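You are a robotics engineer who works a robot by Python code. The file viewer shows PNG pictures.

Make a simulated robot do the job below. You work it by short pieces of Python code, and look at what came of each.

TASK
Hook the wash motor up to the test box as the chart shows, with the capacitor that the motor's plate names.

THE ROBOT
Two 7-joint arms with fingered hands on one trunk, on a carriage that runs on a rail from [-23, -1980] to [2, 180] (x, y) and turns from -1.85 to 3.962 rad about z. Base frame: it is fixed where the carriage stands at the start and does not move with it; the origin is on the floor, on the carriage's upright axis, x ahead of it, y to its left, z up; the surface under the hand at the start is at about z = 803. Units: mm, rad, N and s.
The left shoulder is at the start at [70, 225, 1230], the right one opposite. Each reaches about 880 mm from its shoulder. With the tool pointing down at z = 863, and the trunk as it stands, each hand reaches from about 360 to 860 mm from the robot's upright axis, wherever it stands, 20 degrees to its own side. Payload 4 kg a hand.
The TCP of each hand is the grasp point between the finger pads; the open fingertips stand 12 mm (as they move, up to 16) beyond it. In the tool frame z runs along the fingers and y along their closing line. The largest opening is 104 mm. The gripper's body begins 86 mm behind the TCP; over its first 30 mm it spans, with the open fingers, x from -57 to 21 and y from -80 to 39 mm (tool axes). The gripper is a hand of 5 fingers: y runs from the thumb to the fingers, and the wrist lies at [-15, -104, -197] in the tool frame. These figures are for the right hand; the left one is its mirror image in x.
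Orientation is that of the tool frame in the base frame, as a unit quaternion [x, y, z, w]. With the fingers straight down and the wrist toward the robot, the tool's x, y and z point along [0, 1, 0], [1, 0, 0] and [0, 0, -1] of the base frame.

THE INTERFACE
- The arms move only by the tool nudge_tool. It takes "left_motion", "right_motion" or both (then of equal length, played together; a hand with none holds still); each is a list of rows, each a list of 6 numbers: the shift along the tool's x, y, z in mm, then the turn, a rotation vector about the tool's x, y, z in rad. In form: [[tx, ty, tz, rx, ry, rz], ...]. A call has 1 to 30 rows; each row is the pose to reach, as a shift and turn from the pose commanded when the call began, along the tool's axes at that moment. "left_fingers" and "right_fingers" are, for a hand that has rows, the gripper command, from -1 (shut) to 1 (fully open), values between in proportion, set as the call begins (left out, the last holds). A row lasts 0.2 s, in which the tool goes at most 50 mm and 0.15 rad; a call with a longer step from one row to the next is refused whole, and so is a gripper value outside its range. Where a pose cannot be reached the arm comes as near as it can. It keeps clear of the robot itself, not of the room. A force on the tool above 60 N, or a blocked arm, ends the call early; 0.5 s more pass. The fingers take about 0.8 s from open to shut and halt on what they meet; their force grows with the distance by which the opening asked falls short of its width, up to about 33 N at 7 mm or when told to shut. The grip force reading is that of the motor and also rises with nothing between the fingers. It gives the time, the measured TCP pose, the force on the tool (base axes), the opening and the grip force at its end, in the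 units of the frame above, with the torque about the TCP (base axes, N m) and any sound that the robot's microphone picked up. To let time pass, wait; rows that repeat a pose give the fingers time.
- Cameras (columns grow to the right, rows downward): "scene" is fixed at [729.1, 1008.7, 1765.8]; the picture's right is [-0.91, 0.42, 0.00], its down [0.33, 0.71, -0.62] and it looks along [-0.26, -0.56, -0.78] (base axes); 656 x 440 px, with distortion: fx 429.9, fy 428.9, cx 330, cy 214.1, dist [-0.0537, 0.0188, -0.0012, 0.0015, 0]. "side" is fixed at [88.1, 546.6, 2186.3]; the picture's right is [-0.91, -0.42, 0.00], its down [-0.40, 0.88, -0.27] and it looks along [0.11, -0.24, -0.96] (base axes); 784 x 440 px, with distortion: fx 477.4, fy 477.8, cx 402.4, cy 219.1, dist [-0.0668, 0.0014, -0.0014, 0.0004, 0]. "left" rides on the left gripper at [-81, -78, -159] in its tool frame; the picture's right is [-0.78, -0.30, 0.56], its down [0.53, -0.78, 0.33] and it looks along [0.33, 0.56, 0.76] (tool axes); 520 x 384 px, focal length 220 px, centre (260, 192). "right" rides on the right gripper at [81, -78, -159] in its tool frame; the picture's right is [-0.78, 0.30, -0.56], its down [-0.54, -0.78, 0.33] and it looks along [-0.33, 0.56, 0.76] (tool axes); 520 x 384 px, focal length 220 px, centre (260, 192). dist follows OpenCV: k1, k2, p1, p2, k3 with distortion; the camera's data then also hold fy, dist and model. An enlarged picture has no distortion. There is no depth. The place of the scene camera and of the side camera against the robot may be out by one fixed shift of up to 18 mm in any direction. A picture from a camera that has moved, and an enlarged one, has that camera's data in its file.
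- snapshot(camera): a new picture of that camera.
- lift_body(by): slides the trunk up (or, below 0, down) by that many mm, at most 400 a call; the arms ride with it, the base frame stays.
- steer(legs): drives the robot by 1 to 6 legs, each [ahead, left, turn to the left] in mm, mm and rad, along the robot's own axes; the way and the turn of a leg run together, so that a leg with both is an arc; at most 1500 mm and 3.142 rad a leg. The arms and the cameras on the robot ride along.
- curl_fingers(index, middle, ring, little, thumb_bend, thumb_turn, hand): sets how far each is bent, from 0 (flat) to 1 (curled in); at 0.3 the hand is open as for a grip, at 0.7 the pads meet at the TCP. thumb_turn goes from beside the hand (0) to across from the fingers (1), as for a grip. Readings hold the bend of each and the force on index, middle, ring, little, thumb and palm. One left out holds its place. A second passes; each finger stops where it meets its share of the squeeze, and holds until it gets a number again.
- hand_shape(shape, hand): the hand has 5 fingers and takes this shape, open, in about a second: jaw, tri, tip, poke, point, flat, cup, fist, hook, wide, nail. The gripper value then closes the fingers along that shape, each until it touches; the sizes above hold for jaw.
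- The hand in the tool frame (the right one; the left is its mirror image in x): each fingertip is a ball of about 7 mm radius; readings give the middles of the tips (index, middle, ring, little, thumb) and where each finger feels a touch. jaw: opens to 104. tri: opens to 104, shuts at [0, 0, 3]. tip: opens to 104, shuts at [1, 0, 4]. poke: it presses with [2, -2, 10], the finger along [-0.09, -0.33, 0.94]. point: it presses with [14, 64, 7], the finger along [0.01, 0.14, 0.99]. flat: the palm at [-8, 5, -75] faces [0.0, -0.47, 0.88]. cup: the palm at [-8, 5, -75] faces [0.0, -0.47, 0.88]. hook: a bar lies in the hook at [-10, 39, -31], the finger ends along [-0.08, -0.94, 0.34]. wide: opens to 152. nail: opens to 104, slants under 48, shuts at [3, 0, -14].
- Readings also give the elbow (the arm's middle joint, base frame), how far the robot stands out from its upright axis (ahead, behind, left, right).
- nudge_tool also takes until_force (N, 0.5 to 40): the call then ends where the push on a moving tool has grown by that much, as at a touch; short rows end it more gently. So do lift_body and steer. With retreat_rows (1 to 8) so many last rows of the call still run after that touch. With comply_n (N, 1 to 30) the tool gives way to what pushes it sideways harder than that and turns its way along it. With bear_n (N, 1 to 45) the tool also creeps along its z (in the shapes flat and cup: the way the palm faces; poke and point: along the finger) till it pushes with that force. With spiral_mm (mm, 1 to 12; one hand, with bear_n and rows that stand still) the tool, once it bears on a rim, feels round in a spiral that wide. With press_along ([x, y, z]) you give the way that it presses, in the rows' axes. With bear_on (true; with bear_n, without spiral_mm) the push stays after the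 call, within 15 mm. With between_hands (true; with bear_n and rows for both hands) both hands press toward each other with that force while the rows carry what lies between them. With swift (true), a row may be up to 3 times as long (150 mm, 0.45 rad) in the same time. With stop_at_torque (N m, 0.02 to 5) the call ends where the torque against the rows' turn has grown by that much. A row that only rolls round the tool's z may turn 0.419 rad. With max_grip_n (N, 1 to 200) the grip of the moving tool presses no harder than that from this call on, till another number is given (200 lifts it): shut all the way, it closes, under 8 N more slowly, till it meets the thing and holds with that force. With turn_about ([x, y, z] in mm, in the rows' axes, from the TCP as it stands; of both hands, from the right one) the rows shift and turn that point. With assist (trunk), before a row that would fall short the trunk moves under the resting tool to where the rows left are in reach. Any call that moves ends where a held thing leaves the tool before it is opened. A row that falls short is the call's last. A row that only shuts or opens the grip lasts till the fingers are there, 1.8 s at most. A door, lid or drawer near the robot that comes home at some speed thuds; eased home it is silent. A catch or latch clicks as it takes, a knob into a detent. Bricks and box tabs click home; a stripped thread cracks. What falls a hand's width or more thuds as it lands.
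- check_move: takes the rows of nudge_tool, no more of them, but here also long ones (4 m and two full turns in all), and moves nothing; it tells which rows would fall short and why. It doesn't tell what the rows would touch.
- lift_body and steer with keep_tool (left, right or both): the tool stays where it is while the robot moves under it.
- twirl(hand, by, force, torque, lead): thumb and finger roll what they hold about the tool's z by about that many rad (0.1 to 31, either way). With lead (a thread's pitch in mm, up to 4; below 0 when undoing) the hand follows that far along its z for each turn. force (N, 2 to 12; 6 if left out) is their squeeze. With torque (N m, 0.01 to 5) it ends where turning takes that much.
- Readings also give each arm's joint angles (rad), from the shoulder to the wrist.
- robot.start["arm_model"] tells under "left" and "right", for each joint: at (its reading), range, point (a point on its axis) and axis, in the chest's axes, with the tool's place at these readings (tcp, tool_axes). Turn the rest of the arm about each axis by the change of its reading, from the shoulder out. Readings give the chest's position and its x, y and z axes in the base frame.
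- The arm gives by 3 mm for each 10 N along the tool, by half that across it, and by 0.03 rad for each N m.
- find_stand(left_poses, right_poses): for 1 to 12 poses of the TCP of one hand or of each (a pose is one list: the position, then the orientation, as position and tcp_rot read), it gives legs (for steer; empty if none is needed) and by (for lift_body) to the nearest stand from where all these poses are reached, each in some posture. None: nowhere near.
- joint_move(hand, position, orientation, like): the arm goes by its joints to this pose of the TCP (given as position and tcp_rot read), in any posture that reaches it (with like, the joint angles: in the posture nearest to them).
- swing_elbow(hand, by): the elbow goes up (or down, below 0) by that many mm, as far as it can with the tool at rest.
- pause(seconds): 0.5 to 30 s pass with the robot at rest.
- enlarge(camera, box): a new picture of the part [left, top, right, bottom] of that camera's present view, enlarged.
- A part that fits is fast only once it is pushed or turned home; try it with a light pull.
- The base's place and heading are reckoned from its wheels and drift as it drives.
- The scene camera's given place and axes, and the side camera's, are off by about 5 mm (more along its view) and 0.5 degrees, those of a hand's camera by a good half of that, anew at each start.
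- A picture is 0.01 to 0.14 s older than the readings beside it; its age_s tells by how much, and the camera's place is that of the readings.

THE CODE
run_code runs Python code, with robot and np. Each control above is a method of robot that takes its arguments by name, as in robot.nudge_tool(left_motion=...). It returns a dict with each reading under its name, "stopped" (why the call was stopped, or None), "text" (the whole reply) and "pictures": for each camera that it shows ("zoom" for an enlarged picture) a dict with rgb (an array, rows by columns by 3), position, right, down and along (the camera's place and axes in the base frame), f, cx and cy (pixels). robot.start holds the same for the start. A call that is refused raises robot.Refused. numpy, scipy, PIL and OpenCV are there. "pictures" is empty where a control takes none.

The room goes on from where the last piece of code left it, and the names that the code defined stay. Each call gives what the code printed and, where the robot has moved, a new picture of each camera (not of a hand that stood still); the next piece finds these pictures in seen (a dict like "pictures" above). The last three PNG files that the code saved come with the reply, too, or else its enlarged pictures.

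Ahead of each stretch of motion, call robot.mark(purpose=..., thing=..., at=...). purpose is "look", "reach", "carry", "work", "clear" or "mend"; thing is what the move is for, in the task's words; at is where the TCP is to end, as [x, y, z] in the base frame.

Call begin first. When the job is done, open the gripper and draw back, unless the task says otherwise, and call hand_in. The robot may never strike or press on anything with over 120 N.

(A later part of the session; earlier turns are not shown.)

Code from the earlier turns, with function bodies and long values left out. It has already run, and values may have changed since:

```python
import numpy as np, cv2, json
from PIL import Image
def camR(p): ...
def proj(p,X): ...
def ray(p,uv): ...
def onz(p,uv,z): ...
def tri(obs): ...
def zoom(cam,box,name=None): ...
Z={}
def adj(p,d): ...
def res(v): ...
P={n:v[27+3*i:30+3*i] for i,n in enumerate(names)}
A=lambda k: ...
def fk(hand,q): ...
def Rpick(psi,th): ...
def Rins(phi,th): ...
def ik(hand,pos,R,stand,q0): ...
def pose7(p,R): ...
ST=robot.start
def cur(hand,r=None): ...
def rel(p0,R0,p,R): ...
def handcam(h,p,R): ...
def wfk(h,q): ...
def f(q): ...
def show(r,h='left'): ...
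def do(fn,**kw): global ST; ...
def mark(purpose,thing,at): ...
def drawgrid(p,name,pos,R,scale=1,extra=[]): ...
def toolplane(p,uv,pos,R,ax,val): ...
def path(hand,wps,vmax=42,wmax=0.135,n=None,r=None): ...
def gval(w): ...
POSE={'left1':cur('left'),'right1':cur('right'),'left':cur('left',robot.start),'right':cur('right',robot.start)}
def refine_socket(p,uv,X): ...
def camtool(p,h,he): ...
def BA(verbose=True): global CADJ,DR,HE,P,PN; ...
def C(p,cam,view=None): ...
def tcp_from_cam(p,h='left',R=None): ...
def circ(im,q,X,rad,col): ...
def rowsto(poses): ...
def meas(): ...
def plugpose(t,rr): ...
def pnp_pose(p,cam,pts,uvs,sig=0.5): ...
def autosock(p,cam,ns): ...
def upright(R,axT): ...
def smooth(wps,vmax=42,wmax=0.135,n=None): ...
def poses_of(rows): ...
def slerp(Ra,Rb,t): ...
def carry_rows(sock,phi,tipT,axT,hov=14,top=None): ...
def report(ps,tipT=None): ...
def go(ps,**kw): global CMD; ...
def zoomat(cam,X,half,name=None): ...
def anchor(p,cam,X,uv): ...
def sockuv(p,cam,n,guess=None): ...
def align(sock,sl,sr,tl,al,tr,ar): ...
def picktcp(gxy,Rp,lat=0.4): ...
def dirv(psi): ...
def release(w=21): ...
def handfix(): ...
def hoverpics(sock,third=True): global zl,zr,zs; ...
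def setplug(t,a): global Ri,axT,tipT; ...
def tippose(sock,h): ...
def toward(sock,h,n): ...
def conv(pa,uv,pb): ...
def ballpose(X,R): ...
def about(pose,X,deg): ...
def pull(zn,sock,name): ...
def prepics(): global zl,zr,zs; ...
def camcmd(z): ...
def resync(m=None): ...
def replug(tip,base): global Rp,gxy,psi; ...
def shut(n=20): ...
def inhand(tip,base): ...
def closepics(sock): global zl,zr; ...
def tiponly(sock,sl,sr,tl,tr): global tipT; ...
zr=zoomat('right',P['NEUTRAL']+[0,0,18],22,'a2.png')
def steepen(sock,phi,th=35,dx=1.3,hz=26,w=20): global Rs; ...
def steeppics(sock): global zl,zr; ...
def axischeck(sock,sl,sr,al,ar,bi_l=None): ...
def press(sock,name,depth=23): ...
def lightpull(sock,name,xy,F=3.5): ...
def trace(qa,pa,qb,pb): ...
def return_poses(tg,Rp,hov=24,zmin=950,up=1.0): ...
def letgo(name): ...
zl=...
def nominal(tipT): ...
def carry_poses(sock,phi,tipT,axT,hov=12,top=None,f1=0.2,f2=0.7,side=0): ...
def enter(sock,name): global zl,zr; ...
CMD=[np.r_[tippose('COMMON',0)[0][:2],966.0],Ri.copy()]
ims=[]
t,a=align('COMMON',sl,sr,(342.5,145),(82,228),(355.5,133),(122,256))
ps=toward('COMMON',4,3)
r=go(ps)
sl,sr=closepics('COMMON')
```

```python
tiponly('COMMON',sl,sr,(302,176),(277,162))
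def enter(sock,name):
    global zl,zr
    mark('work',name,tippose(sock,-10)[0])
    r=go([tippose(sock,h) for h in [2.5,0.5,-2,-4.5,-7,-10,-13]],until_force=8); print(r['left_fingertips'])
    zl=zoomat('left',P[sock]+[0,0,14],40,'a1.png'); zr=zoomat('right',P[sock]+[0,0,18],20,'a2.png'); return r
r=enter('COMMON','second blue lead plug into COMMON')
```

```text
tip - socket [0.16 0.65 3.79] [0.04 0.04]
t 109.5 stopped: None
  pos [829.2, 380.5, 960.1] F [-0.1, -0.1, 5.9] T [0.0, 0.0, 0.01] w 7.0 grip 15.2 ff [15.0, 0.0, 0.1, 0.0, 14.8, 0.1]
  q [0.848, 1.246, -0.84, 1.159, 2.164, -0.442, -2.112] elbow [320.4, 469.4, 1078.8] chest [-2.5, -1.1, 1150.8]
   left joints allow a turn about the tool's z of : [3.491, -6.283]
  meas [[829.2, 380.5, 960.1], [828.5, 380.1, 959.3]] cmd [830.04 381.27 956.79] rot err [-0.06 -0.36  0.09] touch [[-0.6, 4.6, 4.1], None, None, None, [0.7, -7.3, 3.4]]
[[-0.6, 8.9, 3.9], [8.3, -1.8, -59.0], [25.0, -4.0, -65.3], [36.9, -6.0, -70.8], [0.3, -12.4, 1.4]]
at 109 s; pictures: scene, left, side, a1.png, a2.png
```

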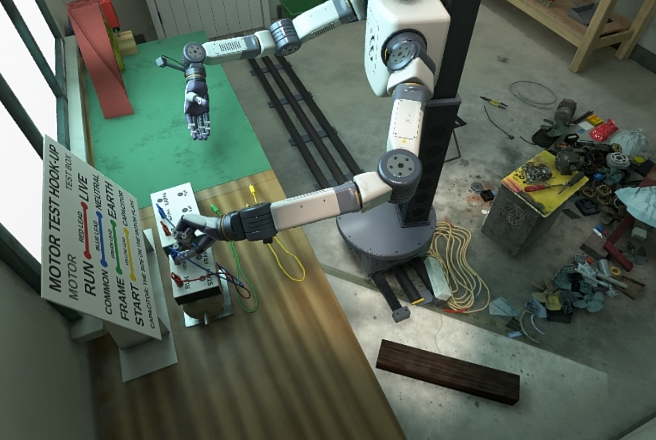

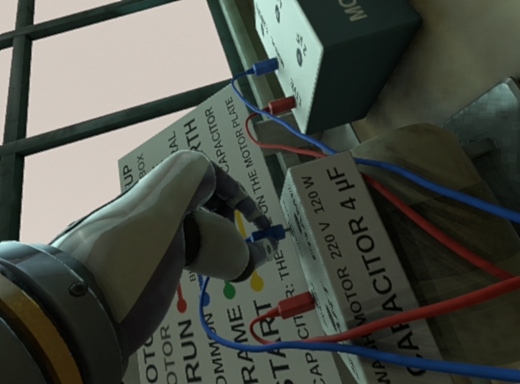

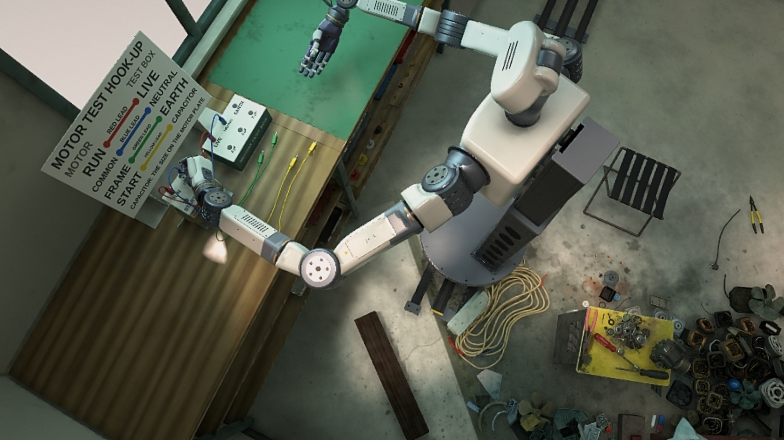

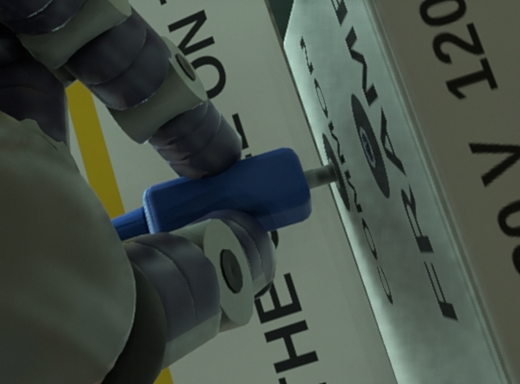

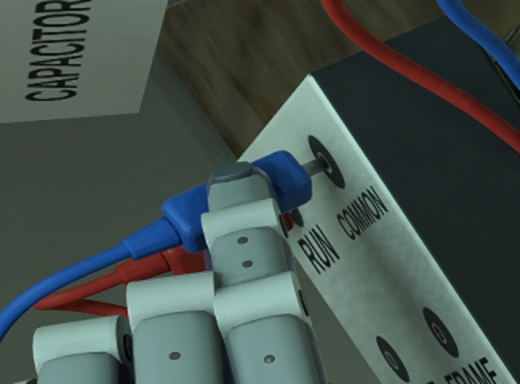

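```python
mark('reach','blue lead plug in COMMON, steep hold',P['COMMON']+[0,0,28])
r=steepen('COMMON',22,dx=1.0,hz=25); steeppics('COMMON')
```

```text
from [832.99 382.26 958.09] to [836.18 383.4  960.32] lat -0.5147439993680824
t 111.3 stopped: None
  pos [834.8, 381.9, 962.8] F [-0.4, -0.3, 0.0] T [-0.01, 0.0, -0.02] w 20.8 grip 0.0 ff [0.0, 0.0, 0.1, 0.0, 0.0, 0.1]
  q [1.304, 1.082, -1.11, 0.827, 1.831, -0.927, -1.545] elbow [380.1, 421.5, 1113.0] chest [0.6, -0.4, 1150.2]
   left joints allow a turn about the tool's z of : [0.524, -0.524]
  meas [[834.8, 381.9, 962.8], [835.5, 381.3, 963.0]] cmd [834.43 382.37 963.19] rot err [-0.29 -0.04  0.03] touch None
[[0.1, 17.1, 3.8], [9.3, -3.9, -47.8], [25.1, -7.2, -55.9], [35.8, -7.8, -61.8], [-0.4, -18.0, 3.3]]
socket model [[342.68 182.85]] [[344.76 157.83]]
at 111 s; pictures: scene, left, side, a1.png, a2.png
```

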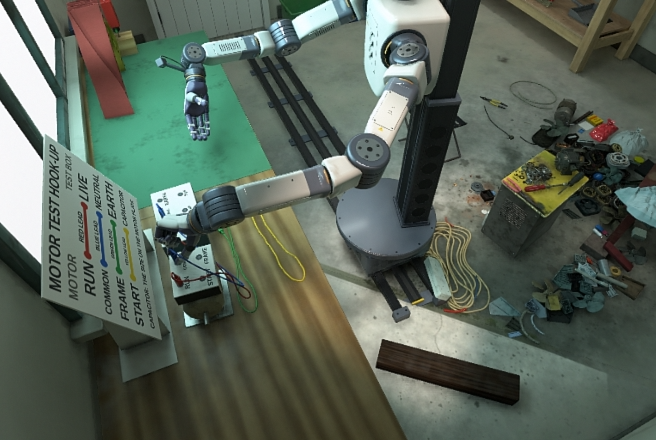

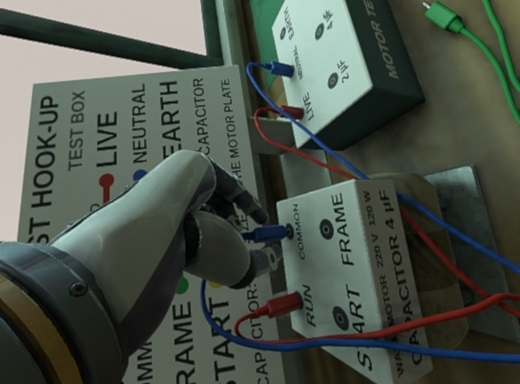

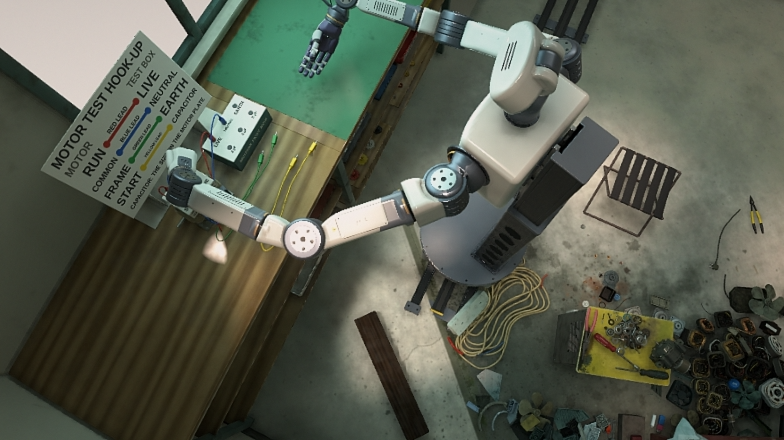

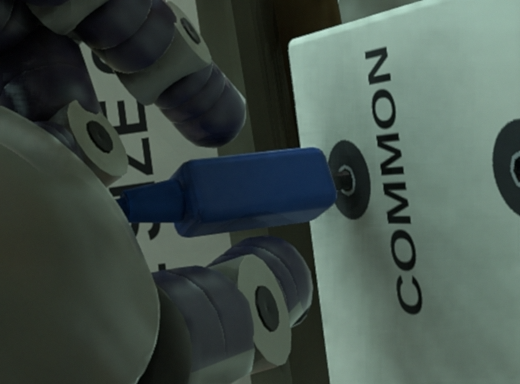

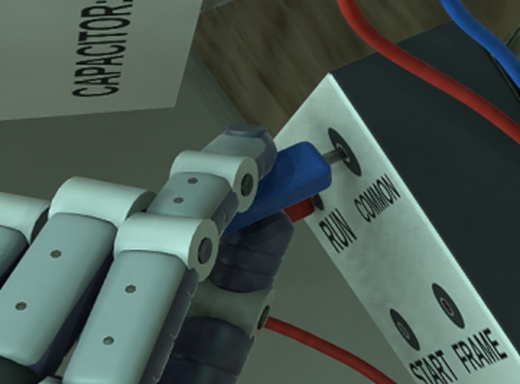

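```python
d=axischeck('COMMON',(348.5,179.5),(345,152),(126,206),(255,194))
def press(sock,name,depth=23,ff=(-1.0,3.8),grip=24):
    global XY0
    r=shut(grip); b=CMD[0].copy(); R=CMD[1].copy(); XY0=b[:2].copy()
    if abs(r['left_fingertips'][4][0])>4: print('thumb off line'); return r
    mark('work',name,b-[0,0,6])
    r=go([(b+np.r_[np.array(ff)*h/depth,-h],R) for h in np.interp(np.arange(1,11),[0,4,10],[0,11,depth])],until_force=22); print(r['left_fingertips'])
    return r
if np.linalg.norm(d[:2])<2.2:
    r=press('COMMON','second blue lead plug into COMMON')
    if 'snap' in str(r.get('heard')) and r['stopped'] is None: r=lightpull('COMMON','blue lead plug in COMMON',XY0)
    steeppics('COMMON'); zd=zoomat('side',np.array([690,180,807.]),40,'a3.png')
    print(proj(C(zd,'side'),[P[n] for n in ['G1t','G1r','G2t','G2r']]))
```

```text
up axis [-0.02 -0.01  1.  ] height 23.51006171463166 axis minus pinch [-0.46 -0.22 -0.  ] along h -0.504101926157089 along y 0.029640101183226582
t 112.6 stopped: None
  pos [834.8, 381.5, 962.7] F [1.0, -2.1, 0.1] T [-0.08, 0.01, 0.02] w 4.5 grip 24.0 ff [23.4, 0.0, 0.0, 0.1, 21.8, 0.1]
  q [1.302, 1.084, -1.108, 0.829, 1.833, -0.925, -1.546] elbow [381.3, 423.7, 1112.7] chest [0.6, -0.5, 1150.2]
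   left joints allow a turn about the tool's z of : [0.524, -0.524]
  meas [[834.8, 381.5, 962.7], [835.4, 381.6, 963.4]] cmd [834.43 382.37 963.19] rot err [-0.24 -0.29  0.04] touch [[-1.0, 5.0, 4.3], None, None, None, [0.1, -6.4, 2.4]]
[[-3.1, 8.2, 3.8], [9.2, -2.5, -52.7], [24.8, -7.2, -60.4], [35.6, -8.3, -67.0], [0.0, -11.9, 2.5]] [0.68, 0.97, 0.99, 1.0, 0.66, 1.0]
t 115.0 stopped: None
  pos [834.0, 380.6, 954.1] F [1.7, -3.6, 17.9] T [-0.09, -0.05, -0.01] w 4.6 grip 23.7 ff [27.8, 0.0, 0.0, 0.0, 23.8, 0.0]
  q [1.26, 1.084, -1.084, 0.822, 1.857, -0.895, -1.58] elbow [380.1, 423.2, 1101.6] chest [-3.8, -0.9, 1149.9]
   left joints allow a turn about the tool's z of : [0.524, -0.524]
   heard : snap
  meas [[834.0, 380.6, 954.1], [832.6, 384.4, 953.9]] cmd [833.43 386.17 940.19] rot err [-0.76 -1.24 -0.06] touch [[-1.4, 6.0, 5.2], None, None, None, [1.8, -7.5, 2.0]]
[[-1.2, 9.1, 4.1], [8.0, -2.6, -58.9], [25.6, -4.1, -64.6], [36.8, -6.2, -70.2], [2.0, -10.8, 2.5]]
t 116.1 stopped: None
  pos [835.4, 382.0, 957.8] F [0.2, -2.8, -0.5] T [-0.12, -0.01, -0.01] w 4.3 grip 24.3 ff [24.0, 0.0, 0.0, 0.0, 21.6, 0.0]
  q [1.286, 1.08, -1.089, 0.826, 1.824, -0.927, -1.55] elbow [382.4, 422.8, 1107.3] chest [1.8, 0.1, 1149.1]
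   left joints allow a turn about the tool's z of : [0.349, -0.524]
  meas [[835.4, 382.0, 957.8], [836.0, 382.3, 957.1]] cmd [834.43 382.37 961.78] rot err [-0.29  0.1  -0.09] touch [[-1.3, 5.1, 4.4], None, None, None, [0.4, -7.3, 2.1]]
socket model [[343.19 179.48]] [[344.77 154.58]]
[[403.38 112.61]
 [383.85 194.79]
 [329.32 215.49]
 [308.81 299.76]]
at 116 s; pictures: scene, left, side, a1.png, a2.png, a3.png
```

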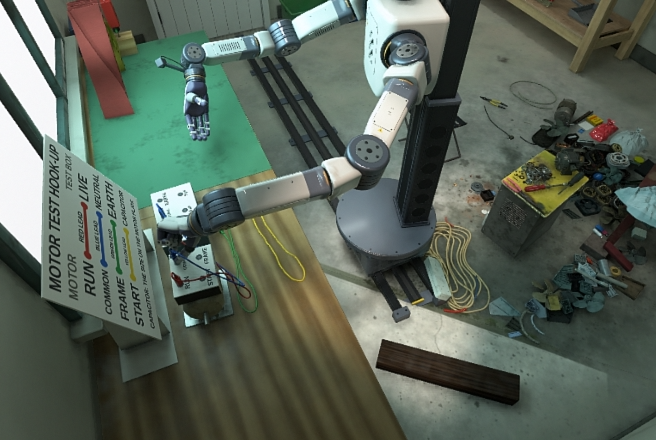

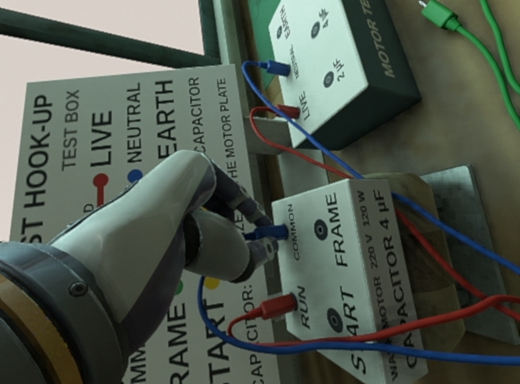

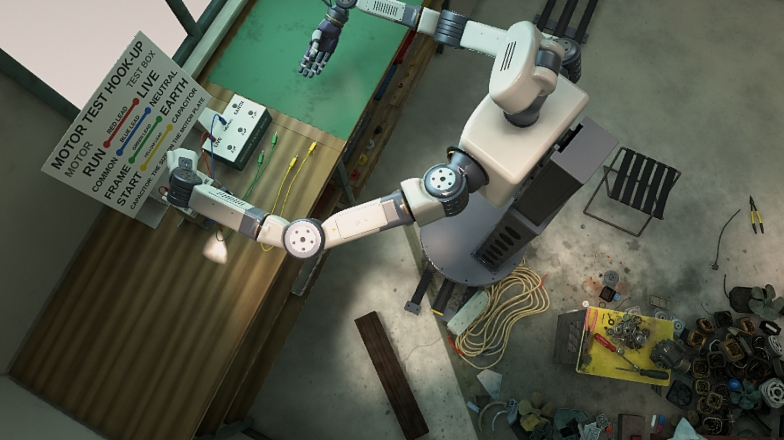

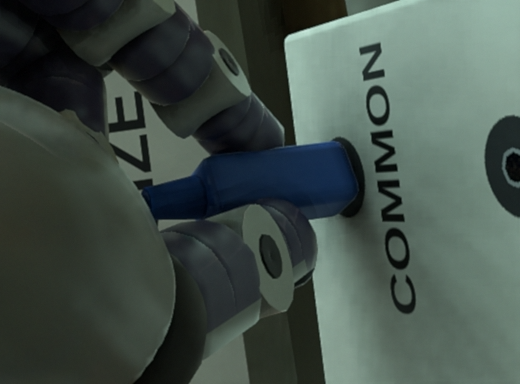

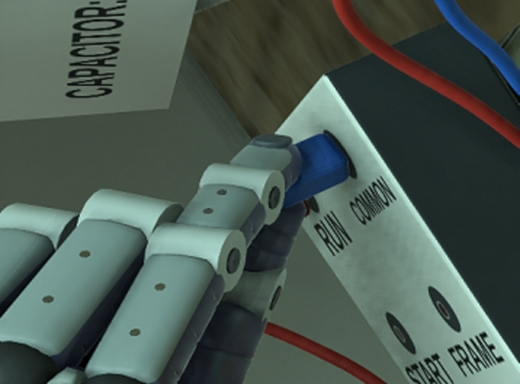

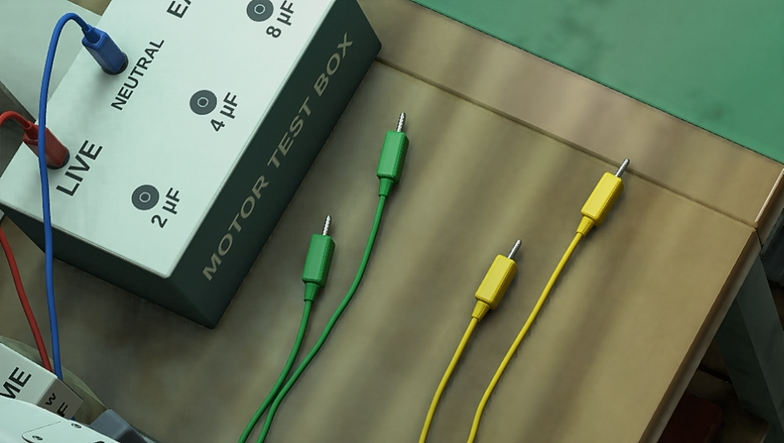

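```python
r=go([(CMD[0]+[0,0,h],CMD[1]) for h in [2.5,3.5,3.5]])
zl=zoomat('left',P['COMMON']+[0,0,18],40,'a1.png')
q=C(Z['right2_pl'],'right','right2'); pp,RR_=np.array([654.7,185.3,848.1]),POSE['left2'][1]
K={}
for nm,uv,x in [('idx PIP c',(108,193),-9),('idx DIP c',(159,180),-8),('idx PIP out',(106,177),-8),('mid PIP out',(82,168),10),('mid PIP out b',(82,168),16),('idx MCP',(14,243),-8),('idx prox out',(50,205),-3),('knuckle out',(5,222),5),('nail',(190,166),0)]:
    print(nm,toolplane(q,uv,pp,RR_,0,x))
Image.fromarray(cv2.resize(Z['right2_pl']['rgb'][140:320,0:260],None,fx=3,fy=3,interpolation=cv2.INTER_CUBIC)).save('a2.png')
print('box front', tri([(C(Z['scene_box'],'scene'),(390,29)),(C(Z['side_box'],'side'),(558,97))]),tri([(C(Z['scene_box'],'scene'),(483,328)),(C(Z['side_box'],'side'),(391,376))]))
qd=C(zd,'side'); print('box foot',onz(qd,(381,48),801.3),onz(qd,(213,329),801.3))
for n,tp,re in [('G1',(404,112.5),(383,196)),('G2',(330,215),(308,301)),('Y1',(628,159),(580,233)),('Y2',(520,240),(476,318))]:
    print(n,plugpose(onz(qd,tp,807),onz(qd,re,807)),plugpose(P[n+'t'],P[n+'r']))
```

```text
t 117.0 stopped: None
  pos [836.1, 382.4, 960.2] F [-1.3, -2.2, -4.3] T [-0.06, 0.0, 0.01] w 4.3 grip 23.5 ff [22.7, 0.0, 0.0, 0.1, 21.5, 0.0]
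  q [1.293, 1.077, -1.089, 0.82, 1.82, -0.934, -1.548] elbow [382.4, 419.2, 1111.5] chest [2.3, 0.4, 1149.3]
   left joints allow a turn about the tool's z of : [0.524, -0.524]
  meas [[836.1, 382.4, 960.2], [836.9, 382.8, 959.0]] cmd [834.43 382.37 965.28] rot err [-0.29  0.1  -0.09] touch [[-1.7, 4.8, 4.5], None, None, None, [-0.9, -6.8, 2.8]]
idx PIP c [ -9.    32.6  -32.99]
idx DIP c [-8.   25.76 -8.99]
idx PIP out [ -8.    39.77 -30.13]
mid PIP out [ 10.    45.98 -38.59]
mid PIP out b [ 16.    44.9  -38.88]
idx MCP [ -8.    33.08 -81.35]
idx prox out [ -3.    39.85 -59.28]
knuckle out [  5.    41.49 -81.79]
nail [ 0.   22.46  7.85]
box front (array([753.82,  80.82, 879.01]), [0.2947581051742874, 0.2947581051742207]) (array([756.05, 278.3 , 877.87]), [0.07686546364766035, 0.076865463647438])
box foot [754.01  83.04 801.3 ] [756.55 279.04 801.3 ]
G1 (array([711.24, 144.33]), np.float64(-74.6175895564166)) (array([711.13, 144.43]), np.float64(-73.79981597518498))
G2 (array([719.21, 219.13]), np.float64(-74.56727166382652)) (array([719.07, 219.4 ]), np.float64(-73.71463226991943))
Y1 (array([588.51, 117.14]), np.float64(-94.31501085376672)) (array([588.07, 117.25]), np.float64(-93.98378308614654))
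Y2 (array([620.01, 188.3 ]), np.float64(-90.4825166775884)) (array([619.94, 187.97]), np.float64(-90.50512689513707))
at 117 s; pictures: scene, left, side, a1.png, a2.png
```

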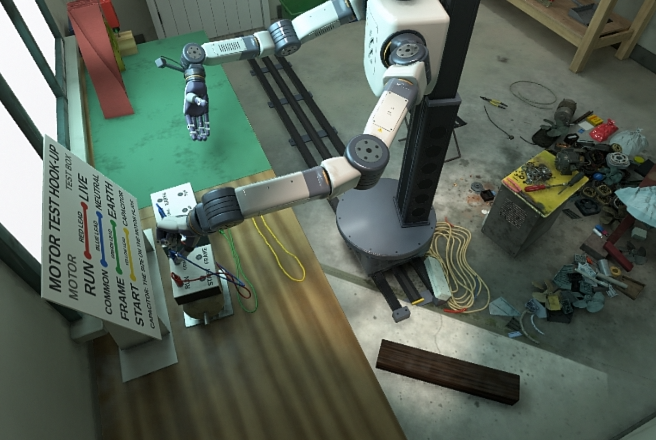

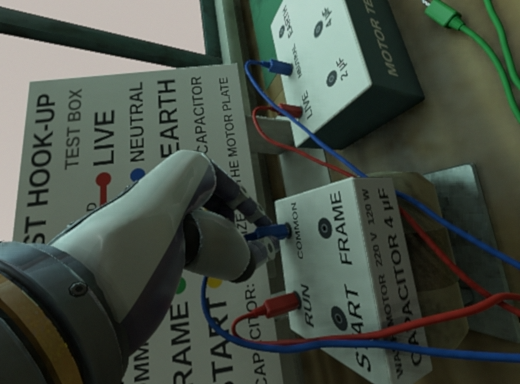

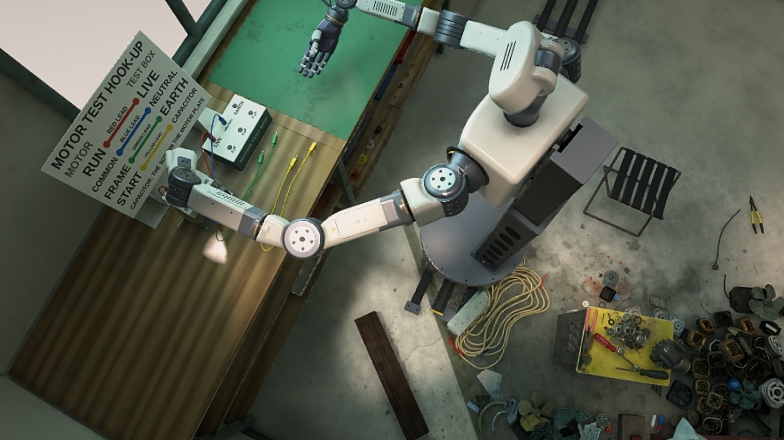

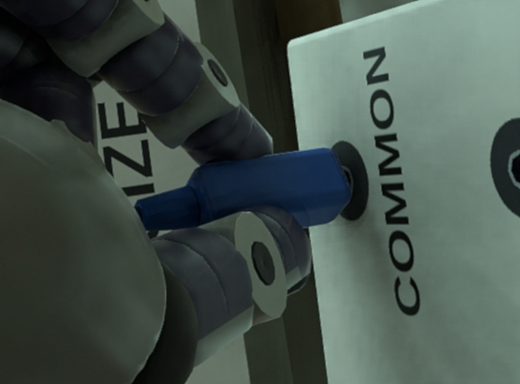

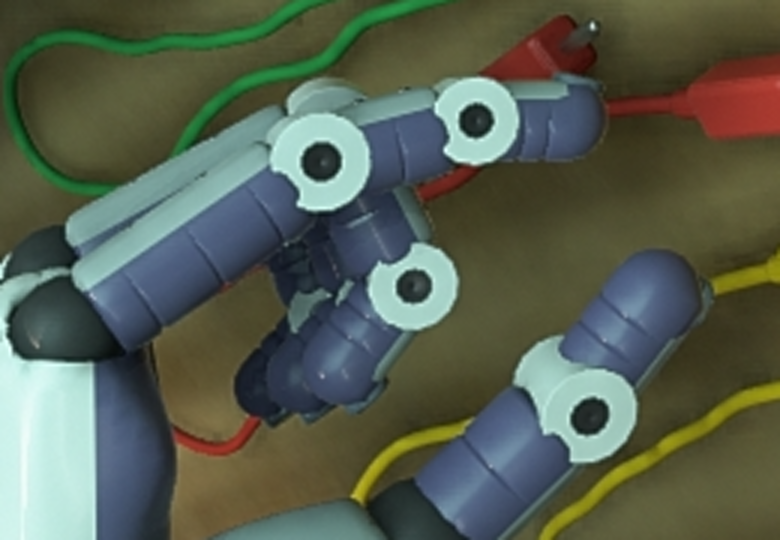

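```python
def reseat(name,dz=13):
    b=CMD[0].copy(); R=CMD[1].copy(); mark('work',name+', push flush',b-[0,0,dz])
    return go([(b-[0,0,h],R) for h in [6,11,dz]])
r=reseat('blue lead plug in COMMON')
zl=zoomat('left',P['COMMON']+[0,0,18],40,'a1.png')
def gappics(socks,cam,half,name):
    ims=[]
    for s_ in socks:
        z=zoomat(cam,P[s_]+[0,0,5],half); ims.append(cv2.resize(z['rgb'],(390,288),interpolation=cv2.INTER_AREA))
    while len(ims)%2: ims.append(ims[0]*0)
    Image.fromarray(np.vstack([np.hstack(ims[i:i+2]) for i in range(0,len(ims),2)])).save(name)
gappics(['LIVE','NEUTRAL','RUN','COMMON'],'right',9,'a2.png'); gappics(['LIVE','NEUTRAL','RUN','COMMON'],'left',16,'a3.png')
```

```text
t 117.9 stopped: None
  pos [834.6, 381.0, 956.8] F [-0.6, -1.6, 6.4] T [-0.08, -0.04, -0.02] w 4.0 grip 23.9 ff [24.2, 0.0, 0.0, 0.0, 23.3, 0.1]
  q [1.272, 1.08, -1.077, 0.829, 1.829, -0.913, -1.555] elbow [382.7, 422.3, 1109.2] chest [-1.3, -0.3, 1149.6]
   left joints allow a turn about the tool's z of : [0.524, -0.524]
  meas [[834.6, 381.0, 956.8], [834.7, 381.1, 957.7]] cmd [834.43 382.37 952.28] rot err [-0.53 -0.72  0.05] touch [[-1.6, 5.3, 5.1], None, None, None, [1.5, -7.3, 2.1]]
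at 118 s; pictures: scene, side, a1.png, a2.png, a3.png
```

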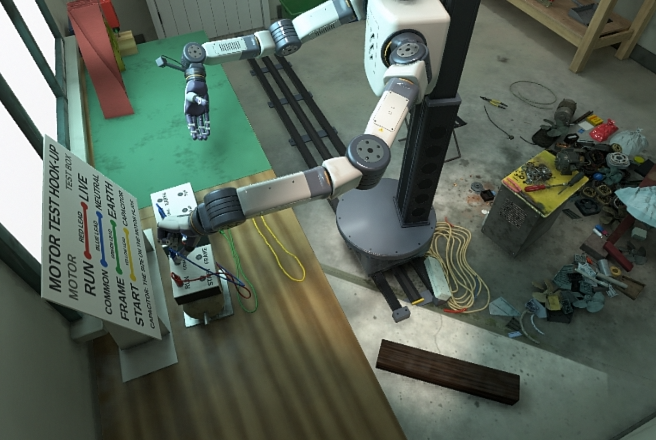

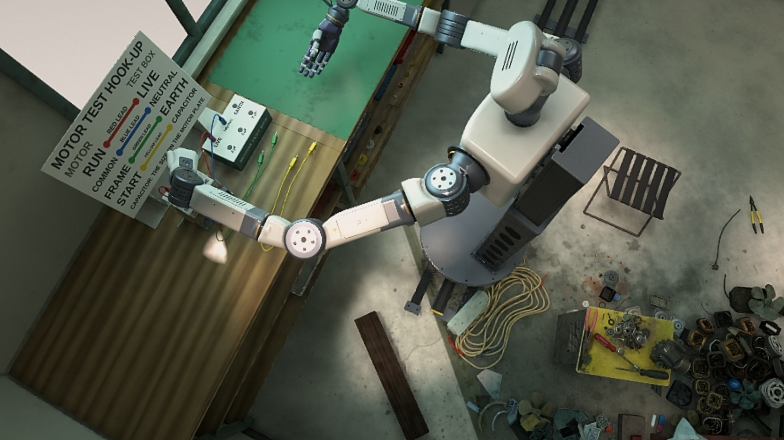

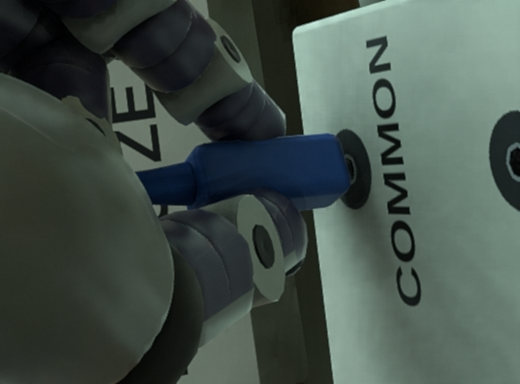

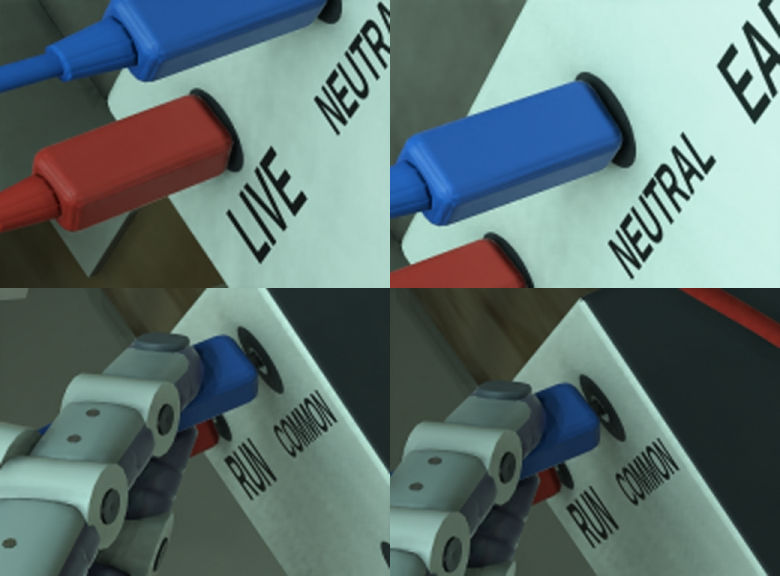

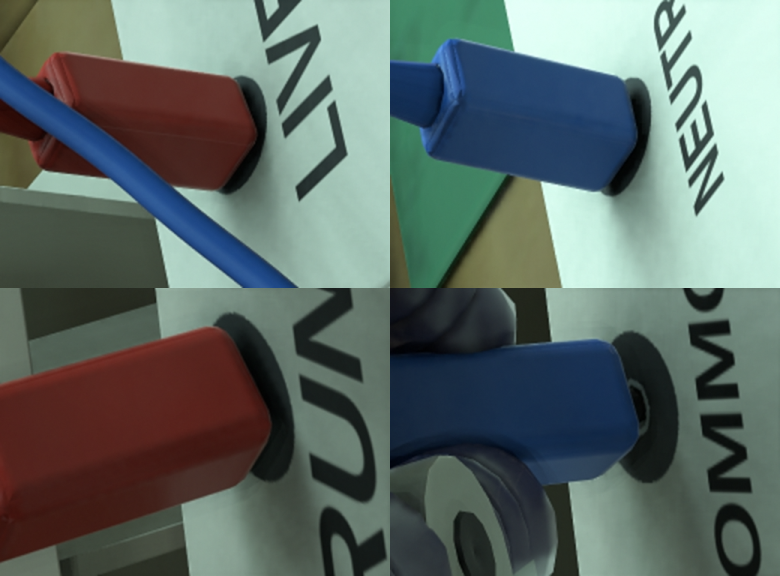

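```python
b=CMD[0].copy(); R=CMD[1].copy(); mark('mend','blue lead plug in COMMON',b-[0,0,6])
for seg in ([(0.6,2),(1.2,4),(1.8,6)],[(2.3,8),(2.8,10),(3.3,12)]):
    r=go([(b+[-0.25*y,y,-h],R) for y,h in seg],until_force=12); print(r['left_fingertips'][4])
    z=zoomat('left',P['COMMON']+[0,0,5],16,'a1.png' if seg[0][1]==2 else 'a2.png')
zr=zoomat('right',P['COMMON']+[0,0,5],9,'a3.png')
```

```text
t 118.9 stopped: None
  pos [834.0, 380.9, 956.6] F [-1.1, -2.8, 10.8] T [-0.09, -0.06, 0.06] w 3.9 grip 23.5 ff [25.5, 0.0, 0.0, 0.0, 23.2, 0.0]
  q [1.26, 1.08, -1.07, 0.827, 1.84, -0.906, -1.566] elbow [382.3, 424.7, 1104.0] chest [-1.8, -1.9, 1151.1]
   left joints allow a turn about the tool's z of : [0.349, -0.524]
  meas [[834.0, 380.9, 956.6], [834.5, 379.6, 956.9]] cmd [833.98 384.17 946.28] rot err [-0.81 -0.99 -0.07] touch [[-0.7, 5.4, 4.6], None, None, None, [2.7, -5.7, 1.4]]
[4.4, -11.2, 2.0]
t 119.7 stopped: None
  pos [834.5, 380.9, 953.7] F [-0.5, -4.0, 14.0] T [-0.09, -0.07, -0.02] w 3.7 grip 24.0 ff [25.6, 0.0, 0.0, 0.0, 22.5, 0.1]
  q [1.25, 1.082, -1.065, 0.827, 1.845, -0.897, -1.574] elbow [381.4, 424.0, 1104.0] chest [-3.1, -2.1, 1149.1]
   left joints allow a turn about the tool's z of : [0.524, -0.524]
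  meas [[834.5, 380.9, 953.7], [833.5, 381.3, 953.1]] cmd [833.61 385.67 940.28] rot err [-0.66 -1.22 -0.02] touch [[-0.4, 4.5, 5.2], None, None, None, [2.7, -7.0, 1.3]]
[4.4, -11.2, 2.0]
at 120 s; pictures: scene, left, side, a1.png, a2.png, a3.png
```

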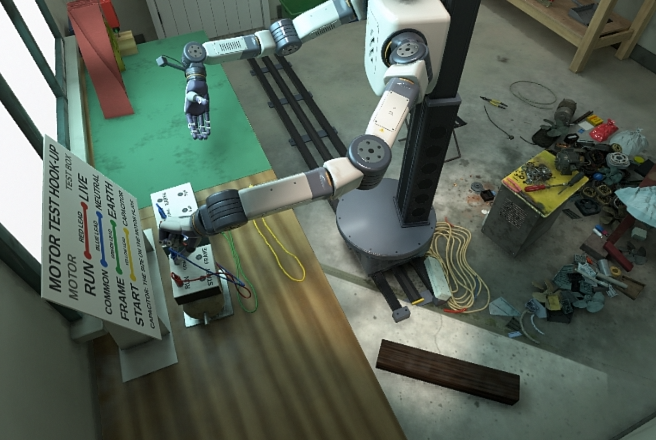

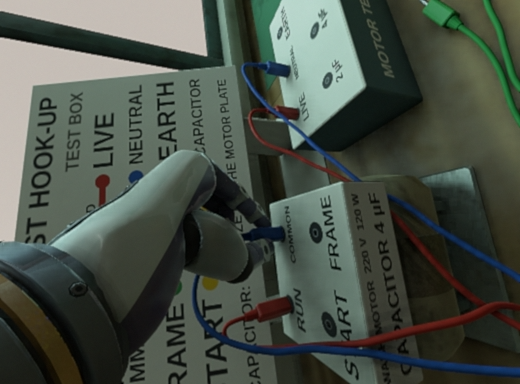

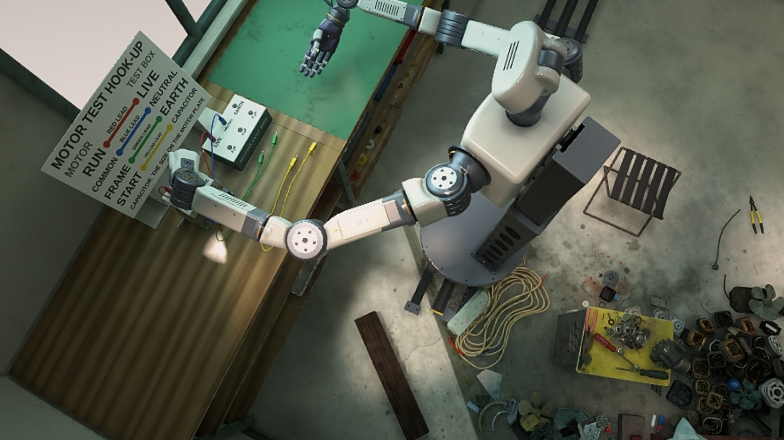

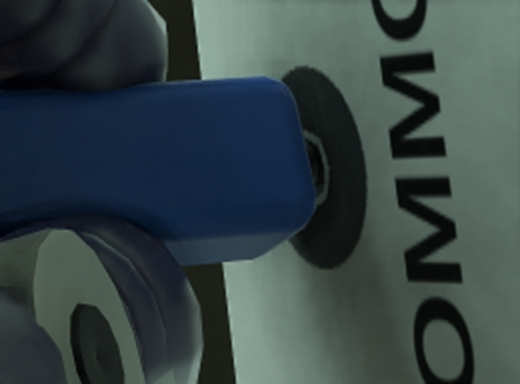

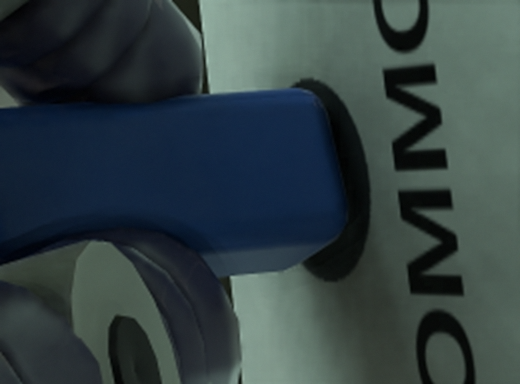

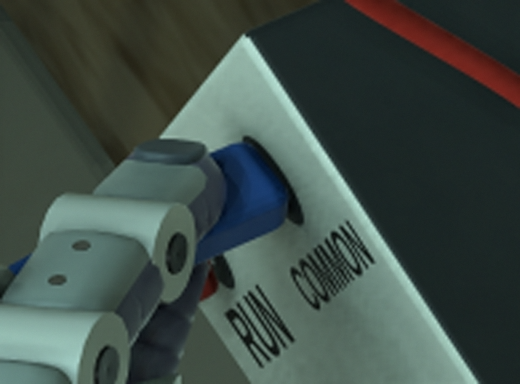

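```python
R=CMD[1].copy(); xy=np.array([834.6,381.2]); mark('mend','blue lead plug in COMMON',np.r_[xy,972])
ims=[]
def gapshot(sock='COMMON'):
    z=zoomat('left',P[sock]+[0,0,5],16); ims.append(cv2.resize(z['rgb'],(260,192),interpolation=cv2.INTER_AREA))
gapshot()
for seg in ([949,957,960],[962.5],[965],[967.5],[970]):
    r=go([(np.r_[xy,z],R) for z in seg]); gapshot()
Image.fromarray(np.vstack([np.hstack(ims[:3]),np.hstack(ims[3:])])).save('a1.png')
```

```text
t 120.6 stopped: None
  pos [835.6, 381.6, 957.9] F [-1.8, -1.8, -0.1] T [-0.07, -0.03, 0.01] w 3.7 grip 23.8 ff [23.9, 0.1, 0.0, 0.0, 22.4, 0.1]
  q [1.276, 1.075, -1.07, 0.824, 1.813, -0.929, -1.55] elbow [380.9, 419.6, 1104.8] chest [1.4, 0.4, 1150.6]
   left joints allow a turn about the tool's z of : [0.524, -0.524]
  meas [[835.6, 381.6, 957.9], [836.5, 381.5, 957.9]] cmd [834.6 381.2 960. ] rot err [-0.25 -0.26  0.02] touch [[-0.8, 4.3, 4.6], None, None, None, [0.1, -6.9, 2.0]]
t 121.2 stopped: None
  pos [836.7, 381.8, 957.5] F [-2.4, -0.7, -3.5] T [0.0, 0.0, 0.02] w 3.8 grip 24.4 ff [22.5, 0.0, 0.0, 0.1, 21.9, 0.0]
  q [1.281, 1.073, -1.07, 0.82, 1.808, -0.934, -1.548] elbow [382.7, 420.2, 1107.1] chest [1.8, 0.9, 1150.8]
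   left joints allow a turn about the tool's z of : [0.524, -0.524]
  meas [[836.7, 381.8, 957.5], [837.1, 382.5, 959.1]] cmd [834.6 381.2 962.5] rot err [-0.15 -0.02 -0.04] touch [[-1.9, 5.0, 5.0], None, None, None, [-1.0, -7.4, 1.7]]
t 121.9 stopped: None
  pos [836.2, 380.8, 959.8] F [-2.2, -1.7, -4.0] T [-0.04, 0.01, 0.03] w 3.3 grip 24.4 ff [22.2, 0.0, 0.0, 0.0, 21.7, 0.0]
  q [1.283, 1.075, -1.068, 0.826, 1.806, -0.935, -1.543] elbow [381.0, 423.1, 1108.9] chest [1.6, 0.2, 1149.0]
   left joints allow a turn about the tool's z of : [0.349, -0.524]
  meas [[836.2, 380.8, 959.8], [836.9, 380.6, 959.8]] cmd [834.6 381.2 965. ] rot err [-0.29 -0.04  0.03] touch [[-1.3, 5.6, 4.8], None, None, None, [-1.1, -6.7, 2.2]]
t 123.3 stopped: None
  pos [835.7, 381.9, 965.7] F [-0.4, 1.7, 1.2] T [-0.01, 0.01, 0.0] w 0.9 grip 24.3 ff [0.0, 0.0, 0.0, 0.0, 0.0, 0.0]
  q [1.292, 1.075, -1.068, 0.827, 1.799, -0.941, -1.538] elbow [382.7, 421.4, 1107.6] chest [0.9, -0.2, 1149.7]
   left joints allow a turn about the tool's z of : [0.524, -0.524]
   heard : pop
  meas [[835.7, 381.9, 965.7], [836.8, 380.2, 966.0]] cmd [834.6 381.2 967.5] rot err [-0.22 -0.25 -0.09] touch None
t 124.4 stopped: stopped in row 1 (left hand): the held thing left the tool; the commanded pose is now the measured one
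  pos [835.4, 381.4, 964.5] F [0.5, -0.3, -0.2] T [0.04, -0.02, 0.04] w 0.0 grip 0.1 ff [0.0, 0.0, 0.0, 0.0, 0.0, 0.0]
  q [1.286, 1.08, -1.068, 0.838, 1.798, -0.937, -1.531] elbow [378.3, 422.7, 1109.8] chest [0.6, -0.3, 1149.7]
   left joints allow a turn about the tool's z of : [0.524, -0.524]
   stopped in row 1 (left hand) : the held thing left the tool; the commanded pose is now the measured one
  meas [[835.4, 381.4, 964.5], [835.2, 379.7, 964.7]] cmd [834.6 381.2 967.5] rot err [-0.22 -0.25 -0.09] touch None
at 126 s; pictures: scene, left, side, a1.png
```

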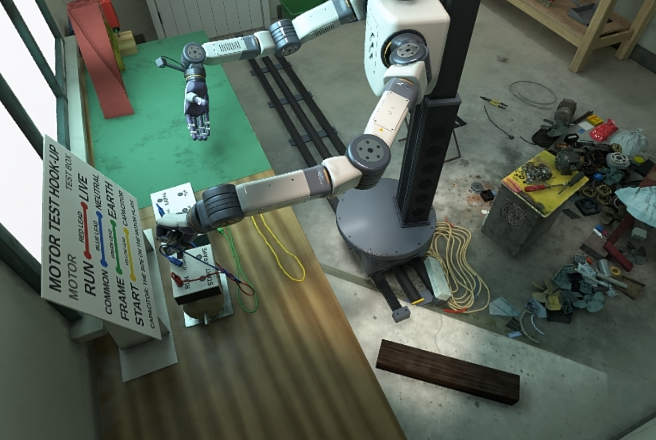

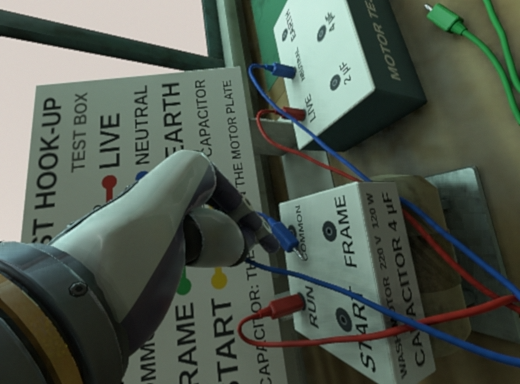

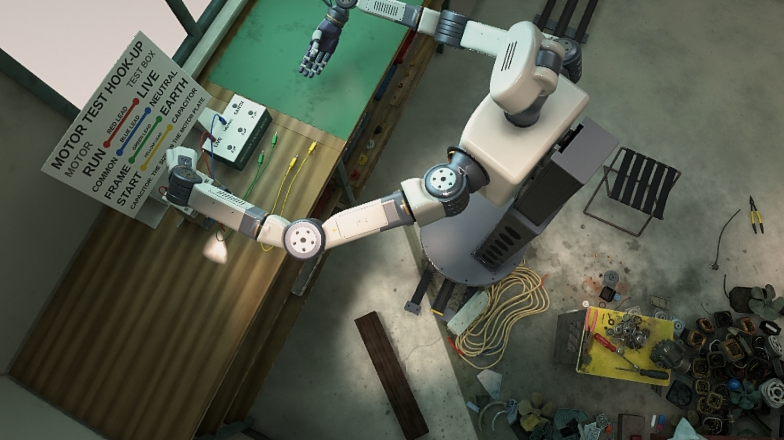

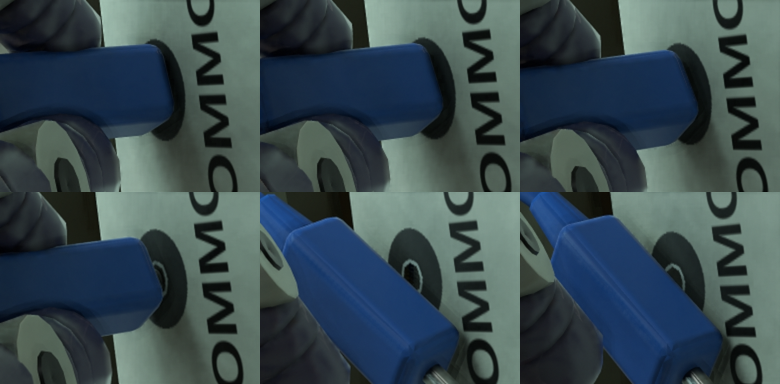

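```python
print(r['left_fingertips'],r['left_bend'])
CMD=[np.array([835.2,380.8,964.7]),cur('left')[1]]
zl=zoomat('left',P['COMMON']+[0,5,25],55,'a1.png'); zr=zoomat('right',P['COMMON']+[0,0,25],22,'a2.png'); zs=zoomat('scene',P['COMMON']+[-10,10,20],24,'a3.png')
```

```text
[[-4.4, -10.0, -1.0], [9.2, -3.5, -46.7], [25.0, -7.6, -55.0], [36.5, -8.0, -62.5], [6.2, 0.4, -0.6]] [0.74, 0.93, 0.95, 0.96, 0.74, 1.0]
at 127 s; pictures: a1.png, a2.png, a3.png
```

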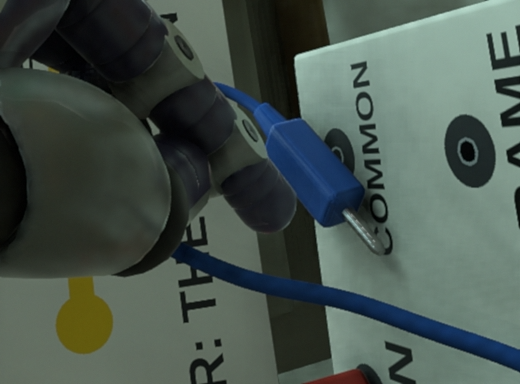

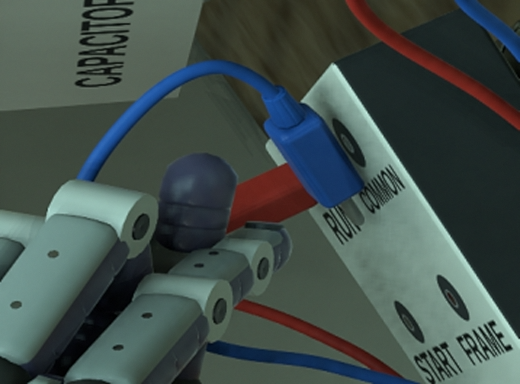

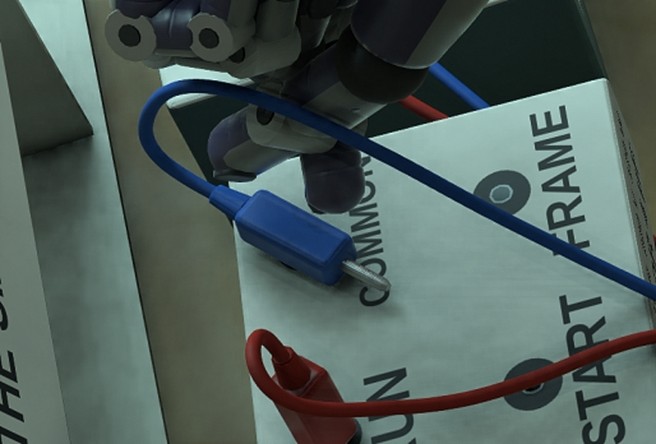

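```python
ql=anchor(zl,'left',P['FRAME'],(468,151)); qr=anchor(zr,'right',P['FRAME'],(452,298)); qs=anchor(zs,'scene',P['FRAME'],(502,193))
tp=tri([(ql,(385,253)),(qr,(358,224)),(qs,(388,290))]); pb=tri([(ql,(346,211)),(qr,(350,205)),(qs,(345,266))]); ce=tri([(ql,(262,108)),(qr,(272,91)),(qs,(214,195))])
print(tp,pb,ce,sep='\n'); a=(tp[0]-ce[0]); print(np.linalg.norm(a),a/np.linalg.norm(a))
def trace2(qa,pa,qb,pb):
    pb=np.array(pb,float); dense=np.vstack([np.linspace(pb[i],pb[i+1],20) for i in range(len(pb)-1)])
    for uv in pa:
        best=min((tri([(qa,uv),(qb,w)]) for w in dense),key=lambda x:x[1][0]); print(best[0],round(best[1][0],1),'tool',CMD[1].T@(best[0]-CMD[0]))
trace2(qr,[(250,74),(215,67),(170,80),(125,115),(88,175)],qs,[(214,195),(175,172),(150,140),(155,105),(185,88),(230,90),(290,110),(350,140)])
trace2(ql,[(185,256),(250,280),(330,297),(420,325),(510,355)],qs,[(290,110),(350,140),(450,190),(550,240),(655,292)])
for i in (0,4): print(CMD[0]+CMD[1]@np.array(ST['left_fingertips'][i]))
zd=zoomat('side',P['COMMON']+[-40,20,0],40,'a1.png'); zs2=zoomat('scene',P['COMMON']+[-50,20,-20],55,'a2.png')
```

```text
(array([818.58, 407.37, 938.88]), [0.7458793821641148, 0.6591838766351351, 0.4840302298669945])
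(array([825.19, 397.05, 941.26]), [1.2261879623905754, 2.7489535249739223, 2.1634783445466446])
(array([852.76, 365.55, 946.4 ]), [0.4227628316557636, 0.3831789145568028, 0.45325427747274916])
54.526950709037386 [-0.63  0.77 -0.14]
[851.83 336.18 954.86] 0.0 tool [-6.8  47.55  7.54]
[861.5  355.86 956.28] 0.0 tool [ 7.4  32.91 15.71]
[862.49 357.3  965.77] 0.6 tool [14.05 31.99  8.79]
[860.78 366.19 976.75] 0.7 tool [21.81 23.16  0.77]
[855.45 384.33 988.43] 0.0 tool [30.09  4.4  -7.81]
[811.63 399.38 990.7 ] 0.1 tool [  2.84 -25.9  -29.97]
[802.31 405.51 981.55] 0.1 tool [ -7.61 -35.11 -26.19]
[792.93 410.34 970.15] 0.2 tool [-19.79 -43.15 -20.87]
[781.69 417.23 958.79] 0.3 tool [-32.71 -53.8  -16.15]
[771.73 423.53 948.69] 0.3 tool [-44.14 -63.41 -11.9 ]
[827.6  388.51 962.93]
[839.72 382.21 968.76]
at 127 s; pictures: a1.png, a2.png
```

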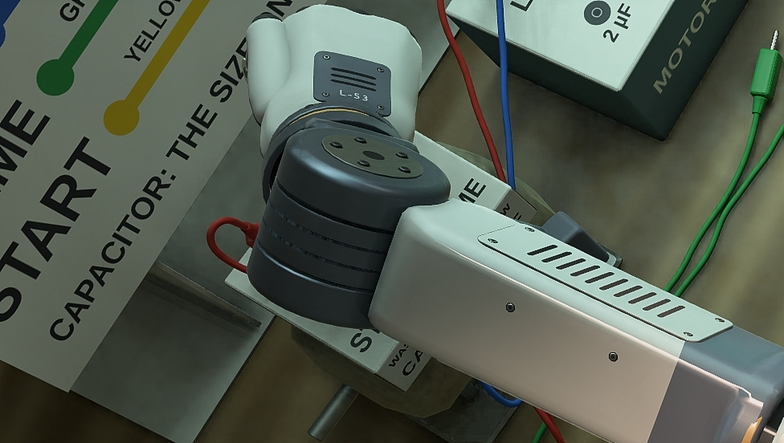

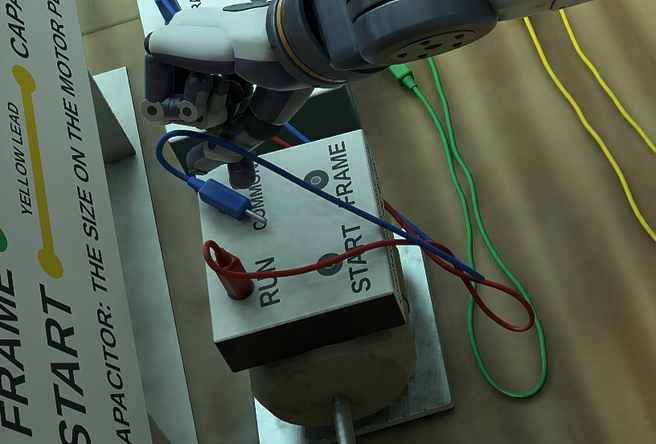

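```python
p0,R0=CMD; hh=dirv(22); yv=R0[:,1]
mark('mend','loose blue lead plug',p0+yv*28-hh*32+[0,0,30])
r=go([(p0+yv*a_-hh*b_+[0,0,c_],R0) for a_,b_,c_ in [(6,4,2),(14,11,5),(22,20,13),(27,28,24),(28,32,30)]],left_fingers=gval(24),max_grip_n=15)
print(r['left_fingertips'])
zl=zoomat('left',P['COMMON']+[-10,5,15],60,'a1.png'); zr=zoomat('right',P['COMMON']+[-10,0,25],24,'a2.png'); zs=zoomat('scene',P['COMMON']+[-15,10,15],26,'a3.png')
```

```text
t 129.3 stopped: None
  pos [815.6, 343.0, 996.5] F [-0.2, 0.8, 0.2] T [-0.01, -0.01, -0.02] w 26.8 grip 0.1 ff [0.1, 0.1, 0.0, 0.0, 0.1, 0.0]
  q [1.309, 1.15, -1.087, 1.075, 1.696, -0.93, -1.304] elbow [365.7, 441.1, 1116.7] chest [0.7, -0.3, 1149.7]
   left joints allow a turn about the tool's z of : [0.873, -0.524]
  meas [[815.6, 343.0, 996.5], [816.1, 342.8, 996.3]] cmd [815.98 342.84 994.84] rot err [0. 0. 0.] touch None
[[-0.8, 19.1, 3.9], [9.2, -3.5, -46.7], [25.0, -6.8, -56.4], [36.5, -8.0, -62.5], [0.1, -21.1, 3.3]]
at 129 s; pictures: scene, left, side, a1.png, a2.png, a3.png
```

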